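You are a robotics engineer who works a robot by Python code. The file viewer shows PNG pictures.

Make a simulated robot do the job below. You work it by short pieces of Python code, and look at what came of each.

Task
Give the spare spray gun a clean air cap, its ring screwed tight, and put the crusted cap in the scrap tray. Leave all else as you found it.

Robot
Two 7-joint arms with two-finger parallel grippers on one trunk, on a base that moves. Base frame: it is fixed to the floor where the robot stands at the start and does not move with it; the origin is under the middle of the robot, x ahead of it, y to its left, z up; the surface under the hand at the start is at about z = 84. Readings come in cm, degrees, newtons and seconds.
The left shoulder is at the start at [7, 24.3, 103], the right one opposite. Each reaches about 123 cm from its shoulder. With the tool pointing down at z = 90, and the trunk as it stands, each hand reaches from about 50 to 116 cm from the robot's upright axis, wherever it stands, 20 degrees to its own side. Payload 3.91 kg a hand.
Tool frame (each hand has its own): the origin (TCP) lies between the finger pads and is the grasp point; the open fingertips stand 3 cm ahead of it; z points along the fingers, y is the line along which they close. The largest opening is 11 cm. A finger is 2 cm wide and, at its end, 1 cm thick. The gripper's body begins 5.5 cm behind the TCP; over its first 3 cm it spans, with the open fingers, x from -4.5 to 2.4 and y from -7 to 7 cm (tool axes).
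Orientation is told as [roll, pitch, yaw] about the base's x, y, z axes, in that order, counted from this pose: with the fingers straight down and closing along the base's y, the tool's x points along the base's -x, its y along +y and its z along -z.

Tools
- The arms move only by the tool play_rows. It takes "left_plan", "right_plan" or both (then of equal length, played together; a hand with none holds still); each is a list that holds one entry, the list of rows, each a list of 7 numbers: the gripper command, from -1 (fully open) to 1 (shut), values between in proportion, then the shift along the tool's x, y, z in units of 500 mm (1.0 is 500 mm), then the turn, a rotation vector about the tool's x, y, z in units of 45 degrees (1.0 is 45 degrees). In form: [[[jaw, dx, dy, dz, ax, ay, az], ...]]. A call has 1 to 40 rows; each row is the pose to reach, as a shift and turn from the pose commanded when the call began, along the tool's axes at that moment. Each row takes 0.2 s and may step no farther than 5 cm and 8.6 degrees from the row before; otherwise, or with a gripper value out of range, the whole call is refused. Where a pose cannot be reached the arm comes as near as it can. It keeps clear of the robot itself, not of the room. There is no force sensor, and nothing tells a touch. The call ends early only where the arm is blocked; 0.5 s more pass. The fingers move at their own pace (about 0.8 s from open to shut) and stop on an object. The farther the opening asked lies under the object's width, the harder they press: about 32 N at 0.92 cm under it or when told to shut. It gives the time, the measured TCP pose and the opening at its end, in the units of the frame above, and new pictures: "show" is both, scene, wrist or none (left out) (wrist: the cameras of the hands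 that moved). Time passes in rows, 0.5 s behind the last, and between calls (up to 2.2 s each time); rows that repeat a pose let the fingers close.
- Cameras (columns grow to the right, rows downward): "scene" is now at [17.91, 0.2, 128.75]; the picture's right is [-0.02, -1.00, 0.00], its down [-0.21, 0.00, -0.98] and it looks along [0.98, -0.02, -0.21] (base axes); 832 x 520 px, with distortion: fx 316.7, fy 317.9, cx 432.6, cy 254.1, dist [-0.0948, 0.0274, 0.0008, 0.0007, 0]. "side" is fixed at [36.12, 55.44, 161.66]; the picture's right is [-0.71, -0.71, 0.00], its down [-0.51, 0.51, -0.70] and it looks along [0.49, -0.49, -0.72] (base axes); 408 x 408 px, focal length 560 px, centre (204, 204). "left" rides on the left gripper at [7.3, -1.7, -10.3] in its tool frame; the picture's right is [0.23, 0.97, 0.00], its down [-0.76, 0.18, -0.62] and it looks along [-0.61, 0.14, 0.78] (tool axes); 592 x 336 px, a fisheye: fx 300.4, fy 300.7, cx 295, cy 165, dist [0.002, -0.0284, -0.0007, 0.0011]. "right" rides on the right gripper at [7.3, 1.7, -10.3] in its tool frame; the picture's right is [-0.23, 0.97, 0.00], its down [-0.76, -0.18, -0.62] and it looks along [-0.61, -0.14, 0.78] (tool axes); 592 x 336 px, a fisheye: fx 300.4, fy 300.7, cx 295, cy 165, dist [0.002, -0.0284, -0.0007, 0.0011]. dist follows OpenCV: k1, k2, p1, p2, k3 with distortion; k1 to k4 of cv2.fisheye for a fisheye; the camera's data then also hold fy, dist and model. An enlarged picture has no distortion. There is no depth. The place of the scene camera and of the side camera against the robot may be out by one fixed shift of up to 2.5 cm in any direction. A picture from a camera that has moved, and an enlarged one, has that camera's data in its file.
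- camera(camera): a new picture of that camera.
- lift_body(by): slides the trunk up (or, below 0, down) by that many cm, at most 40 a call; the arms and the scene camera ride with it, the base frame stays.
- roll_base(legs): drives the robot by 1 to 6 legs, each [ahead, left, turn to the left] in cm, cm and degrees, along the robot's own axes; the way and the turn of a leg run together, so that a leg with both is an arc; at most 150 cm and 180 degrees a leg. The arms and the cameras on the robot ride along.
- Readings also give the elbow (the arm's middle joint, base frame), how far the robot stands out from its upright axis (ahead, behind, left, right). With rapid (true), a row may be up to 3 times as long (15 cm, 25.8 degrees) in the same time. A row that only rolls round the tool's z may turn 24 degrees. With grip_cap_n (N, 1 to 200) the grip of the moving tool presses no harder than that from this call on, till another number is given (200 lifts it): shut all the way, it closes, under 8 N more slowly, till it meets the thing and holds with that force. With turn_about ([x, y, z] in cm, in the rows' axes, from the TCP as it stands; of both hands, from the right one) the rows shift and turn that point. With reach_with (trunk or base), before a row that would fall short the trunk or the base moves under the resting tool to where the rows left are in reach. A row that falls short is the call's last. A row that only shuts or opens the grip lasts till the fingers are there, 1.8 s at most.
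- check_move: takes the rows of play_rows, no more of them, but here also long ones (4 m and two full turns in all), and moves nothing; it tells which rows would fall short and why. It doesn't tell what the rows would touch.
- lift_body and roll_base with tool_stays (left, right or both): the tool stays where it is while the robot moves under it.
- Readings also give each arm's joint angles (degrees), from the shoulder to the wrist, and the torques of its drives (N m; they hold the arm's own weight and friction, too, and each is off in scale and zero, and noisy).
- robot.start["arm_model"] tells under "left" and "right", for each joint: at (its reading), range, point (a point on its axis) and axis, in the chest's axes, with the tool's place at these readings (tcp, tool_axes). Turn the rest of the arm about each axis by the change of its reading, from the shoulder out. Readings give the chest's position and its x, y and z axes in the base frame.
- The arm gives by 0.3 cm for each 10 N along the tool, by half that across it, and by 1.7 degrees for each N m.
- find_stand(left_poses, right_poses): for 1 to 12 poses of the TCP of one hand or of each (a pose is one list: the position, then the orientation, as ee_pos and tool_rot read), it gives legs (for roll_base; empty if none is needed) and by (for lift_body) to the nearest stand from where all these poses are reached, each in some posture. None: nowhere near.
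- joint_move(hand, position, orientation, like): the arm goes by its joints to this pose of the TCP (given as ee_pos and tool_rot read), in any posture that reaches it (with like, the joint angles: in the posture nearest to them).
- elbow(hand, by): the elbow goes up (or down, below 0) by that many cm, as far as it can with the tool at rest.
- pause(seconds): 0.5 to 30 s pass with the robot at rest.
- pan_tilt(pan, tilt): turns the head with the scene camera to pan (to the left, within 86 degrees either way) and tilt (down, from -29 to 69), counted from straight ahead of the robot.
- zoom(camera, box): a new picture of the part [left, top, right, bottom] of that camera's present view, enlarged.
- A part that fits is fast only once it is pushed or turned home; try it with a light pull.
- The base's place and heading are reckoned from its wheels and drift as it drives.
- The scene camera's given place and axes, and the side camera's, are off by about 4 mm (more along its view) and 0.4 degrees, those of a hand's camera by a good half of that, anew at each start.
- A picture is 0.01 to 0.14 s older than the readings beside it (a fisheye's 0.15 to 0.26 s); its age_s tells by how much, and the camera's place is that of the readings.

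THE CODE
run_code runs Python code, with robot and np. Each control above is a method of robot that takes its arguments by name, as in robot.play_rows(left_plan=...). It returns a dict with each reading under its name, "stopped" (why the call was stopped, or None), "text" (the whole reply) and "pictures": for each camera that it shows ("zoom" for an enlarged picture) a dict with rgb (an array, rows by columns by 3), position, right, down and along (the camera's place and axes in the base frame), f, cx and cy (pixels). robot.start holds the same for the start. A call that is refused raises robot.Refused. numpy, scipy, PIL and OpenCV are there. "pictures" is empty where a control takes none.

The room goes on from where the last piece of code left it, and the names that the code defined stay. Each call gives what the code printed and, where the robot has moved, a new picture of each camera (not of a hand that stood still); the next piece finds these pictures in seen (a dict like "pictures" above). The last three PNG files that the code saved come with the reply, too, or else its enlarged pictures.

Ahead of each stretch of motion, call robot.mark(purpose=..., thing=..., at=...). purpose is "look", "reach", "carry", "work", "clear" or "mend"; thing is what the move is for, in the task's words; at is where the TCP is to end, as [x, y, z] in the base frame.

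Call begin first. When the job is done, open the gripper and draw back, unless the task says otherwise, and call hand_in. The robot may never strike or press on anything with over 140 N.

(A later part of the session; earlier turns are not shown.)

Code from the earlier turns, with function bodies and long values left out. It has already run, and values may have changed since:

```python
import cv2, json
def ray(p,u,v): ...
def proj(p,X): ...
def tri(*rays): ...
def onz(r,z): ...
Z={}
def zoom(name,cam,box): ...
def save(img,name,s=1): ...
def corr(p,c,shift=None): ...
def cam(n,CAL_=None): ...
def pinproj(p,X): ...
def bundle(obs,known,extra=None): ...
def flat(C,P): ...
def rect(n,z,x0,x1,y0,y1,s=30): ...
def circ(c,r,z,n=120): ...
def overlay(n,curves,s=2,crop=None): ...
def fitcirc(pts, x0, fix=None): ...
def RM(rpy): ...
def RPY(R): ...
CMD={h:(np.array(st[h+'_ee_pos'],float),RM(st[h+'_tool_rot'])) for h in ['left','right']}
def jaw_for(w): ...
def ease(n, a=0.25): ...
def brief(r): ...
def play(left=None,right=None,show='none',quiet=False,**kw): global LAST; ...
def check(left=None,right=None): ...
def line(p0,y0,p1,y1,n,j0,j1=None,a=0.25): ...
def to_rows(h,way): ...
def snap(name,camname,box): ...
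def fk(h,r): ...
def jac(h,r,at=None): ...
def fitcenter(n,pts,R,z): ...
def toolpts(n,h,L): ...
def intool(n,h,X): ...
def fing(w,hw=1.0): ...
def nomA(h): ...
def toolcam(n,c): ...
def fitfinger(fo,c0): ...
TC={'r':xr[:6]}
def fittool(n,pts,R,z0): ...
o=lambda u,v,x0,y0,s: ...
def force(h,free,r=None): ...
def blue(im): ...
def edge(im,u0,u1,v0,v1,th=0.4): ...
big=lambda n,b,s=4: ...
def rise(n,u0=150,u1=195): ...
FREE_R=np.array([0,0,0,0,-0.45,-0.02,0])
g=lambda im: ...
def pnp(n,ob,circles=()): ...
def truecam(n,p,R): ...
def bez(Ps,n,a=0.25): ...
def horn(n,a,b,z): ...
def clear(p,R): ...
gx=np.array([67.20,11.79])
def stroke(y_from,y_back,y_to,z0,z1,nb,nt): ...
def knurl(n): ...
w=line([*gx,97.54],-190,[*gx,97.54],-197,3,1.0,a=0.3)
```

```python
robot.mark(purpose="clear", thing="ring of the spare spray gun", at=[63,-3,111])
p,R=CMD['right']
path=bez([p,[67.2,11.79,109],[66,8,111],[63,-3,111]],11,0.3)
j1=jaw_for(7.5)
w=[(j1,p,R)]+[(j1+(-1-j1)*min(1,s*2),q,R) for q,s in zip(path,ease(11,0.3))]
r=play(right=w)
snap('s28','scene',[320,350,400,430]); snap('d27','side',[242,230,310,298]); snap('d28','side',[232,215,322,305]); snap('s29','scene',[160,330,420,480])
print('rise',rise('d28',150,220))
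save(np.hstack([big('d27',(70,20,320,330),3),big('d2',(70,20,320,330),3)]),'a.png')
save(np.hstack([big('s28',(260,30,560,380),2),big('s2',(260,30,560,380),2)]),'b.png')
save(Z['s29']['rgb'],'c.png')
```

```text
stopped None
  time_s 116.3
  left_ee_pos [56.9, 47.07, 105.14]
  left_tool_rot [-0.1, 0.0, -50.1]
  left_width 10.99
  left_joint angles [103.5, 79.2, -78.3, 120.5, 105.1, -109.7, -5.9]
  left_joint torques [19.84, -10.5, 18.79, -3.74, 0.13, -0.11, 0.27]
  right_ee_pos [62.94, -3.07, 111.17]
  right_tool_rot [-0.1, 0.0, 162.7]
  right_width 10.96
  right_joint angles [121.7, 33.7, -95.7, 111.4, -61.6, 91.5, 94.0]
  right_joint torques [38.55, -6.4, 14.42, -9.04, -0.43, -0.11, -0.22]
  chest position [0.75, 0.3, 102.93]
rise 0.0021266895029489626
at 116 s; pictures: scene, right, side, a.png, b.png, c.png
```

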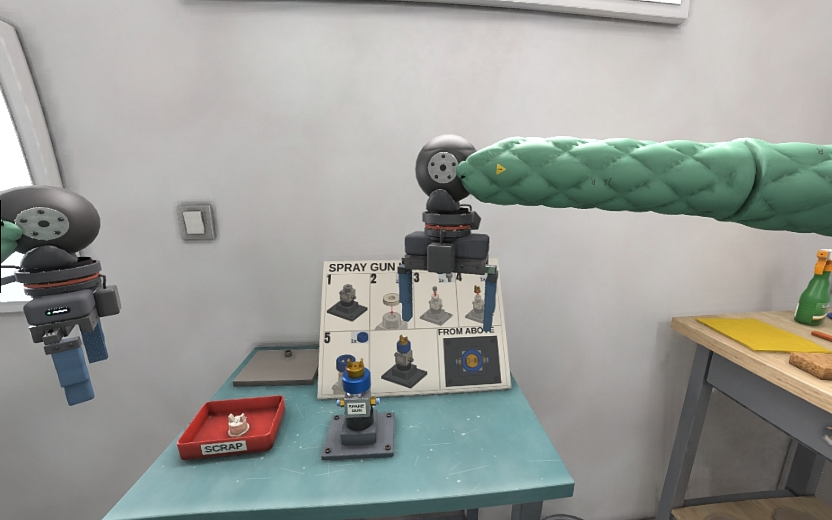

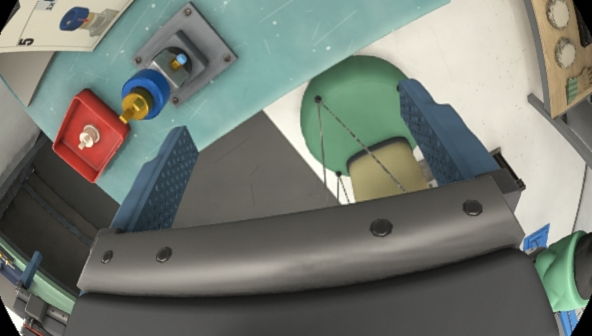

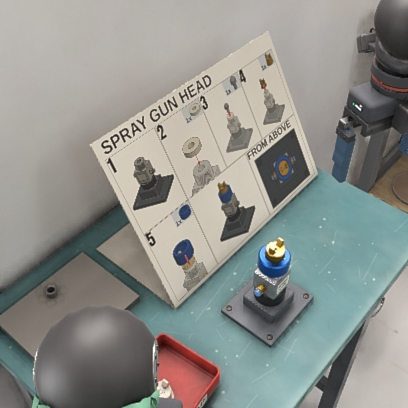

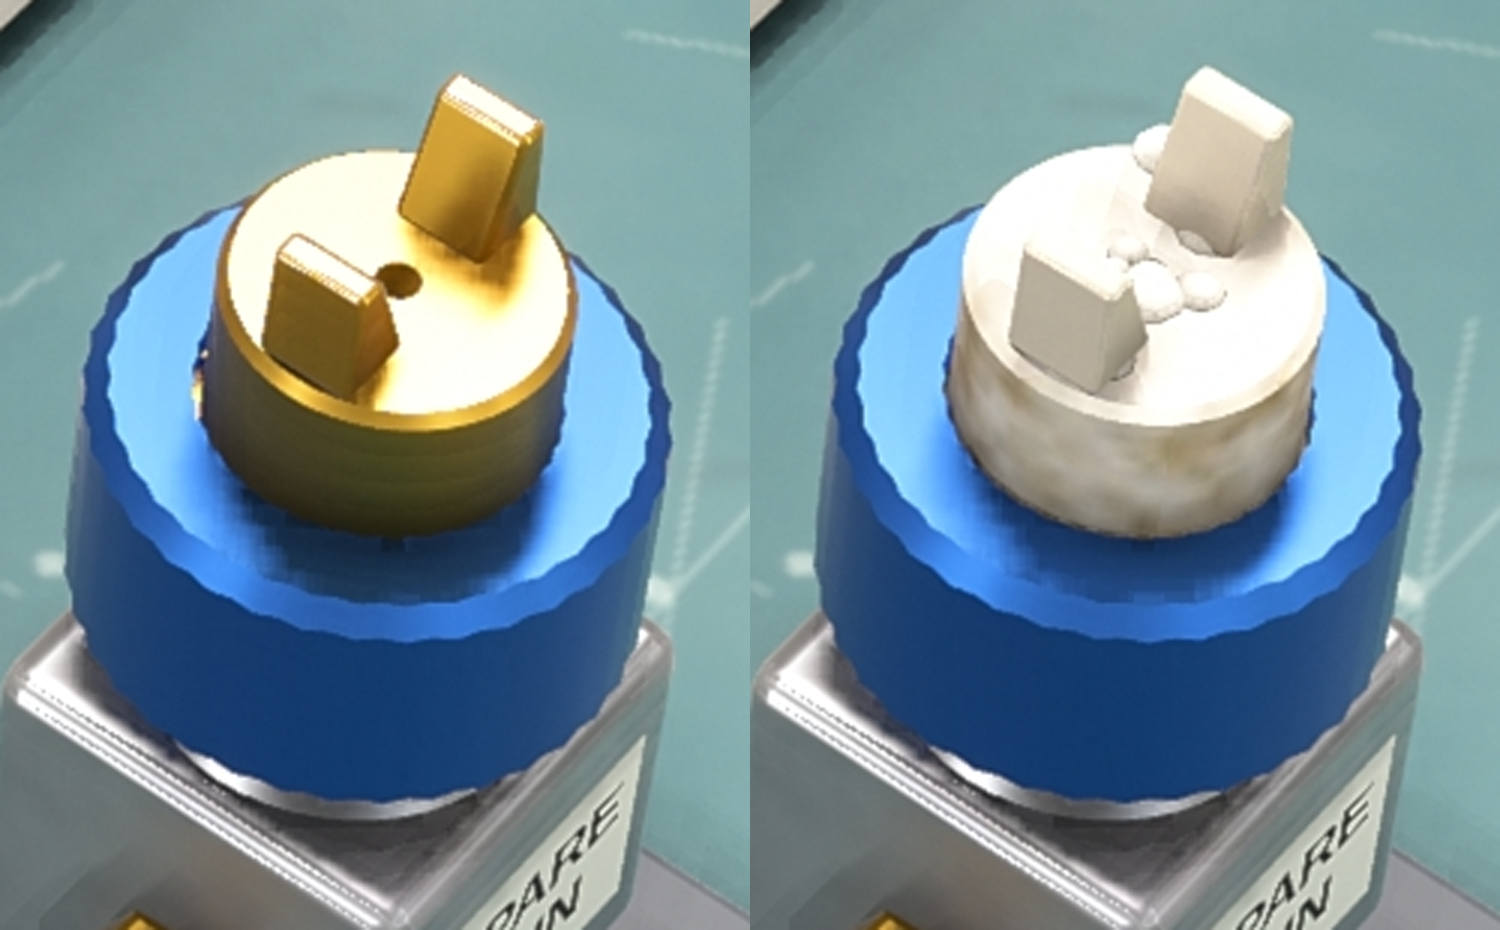

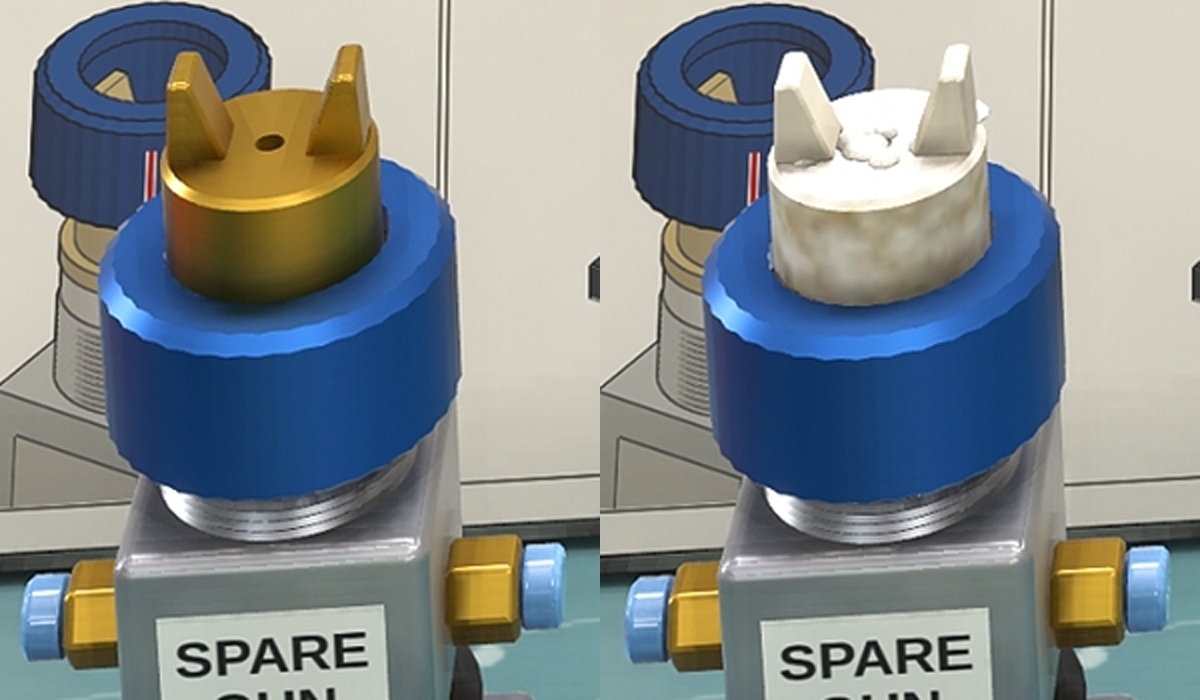

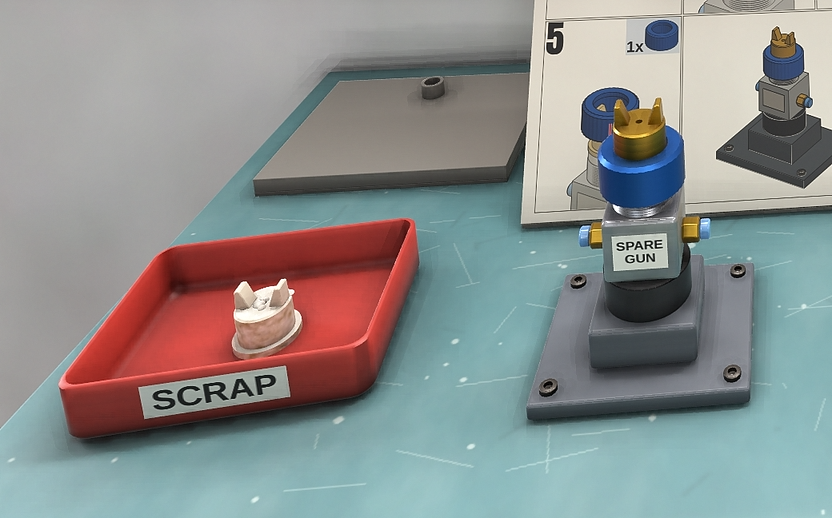

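Request:
hand_in()

```text
Handed in.
```

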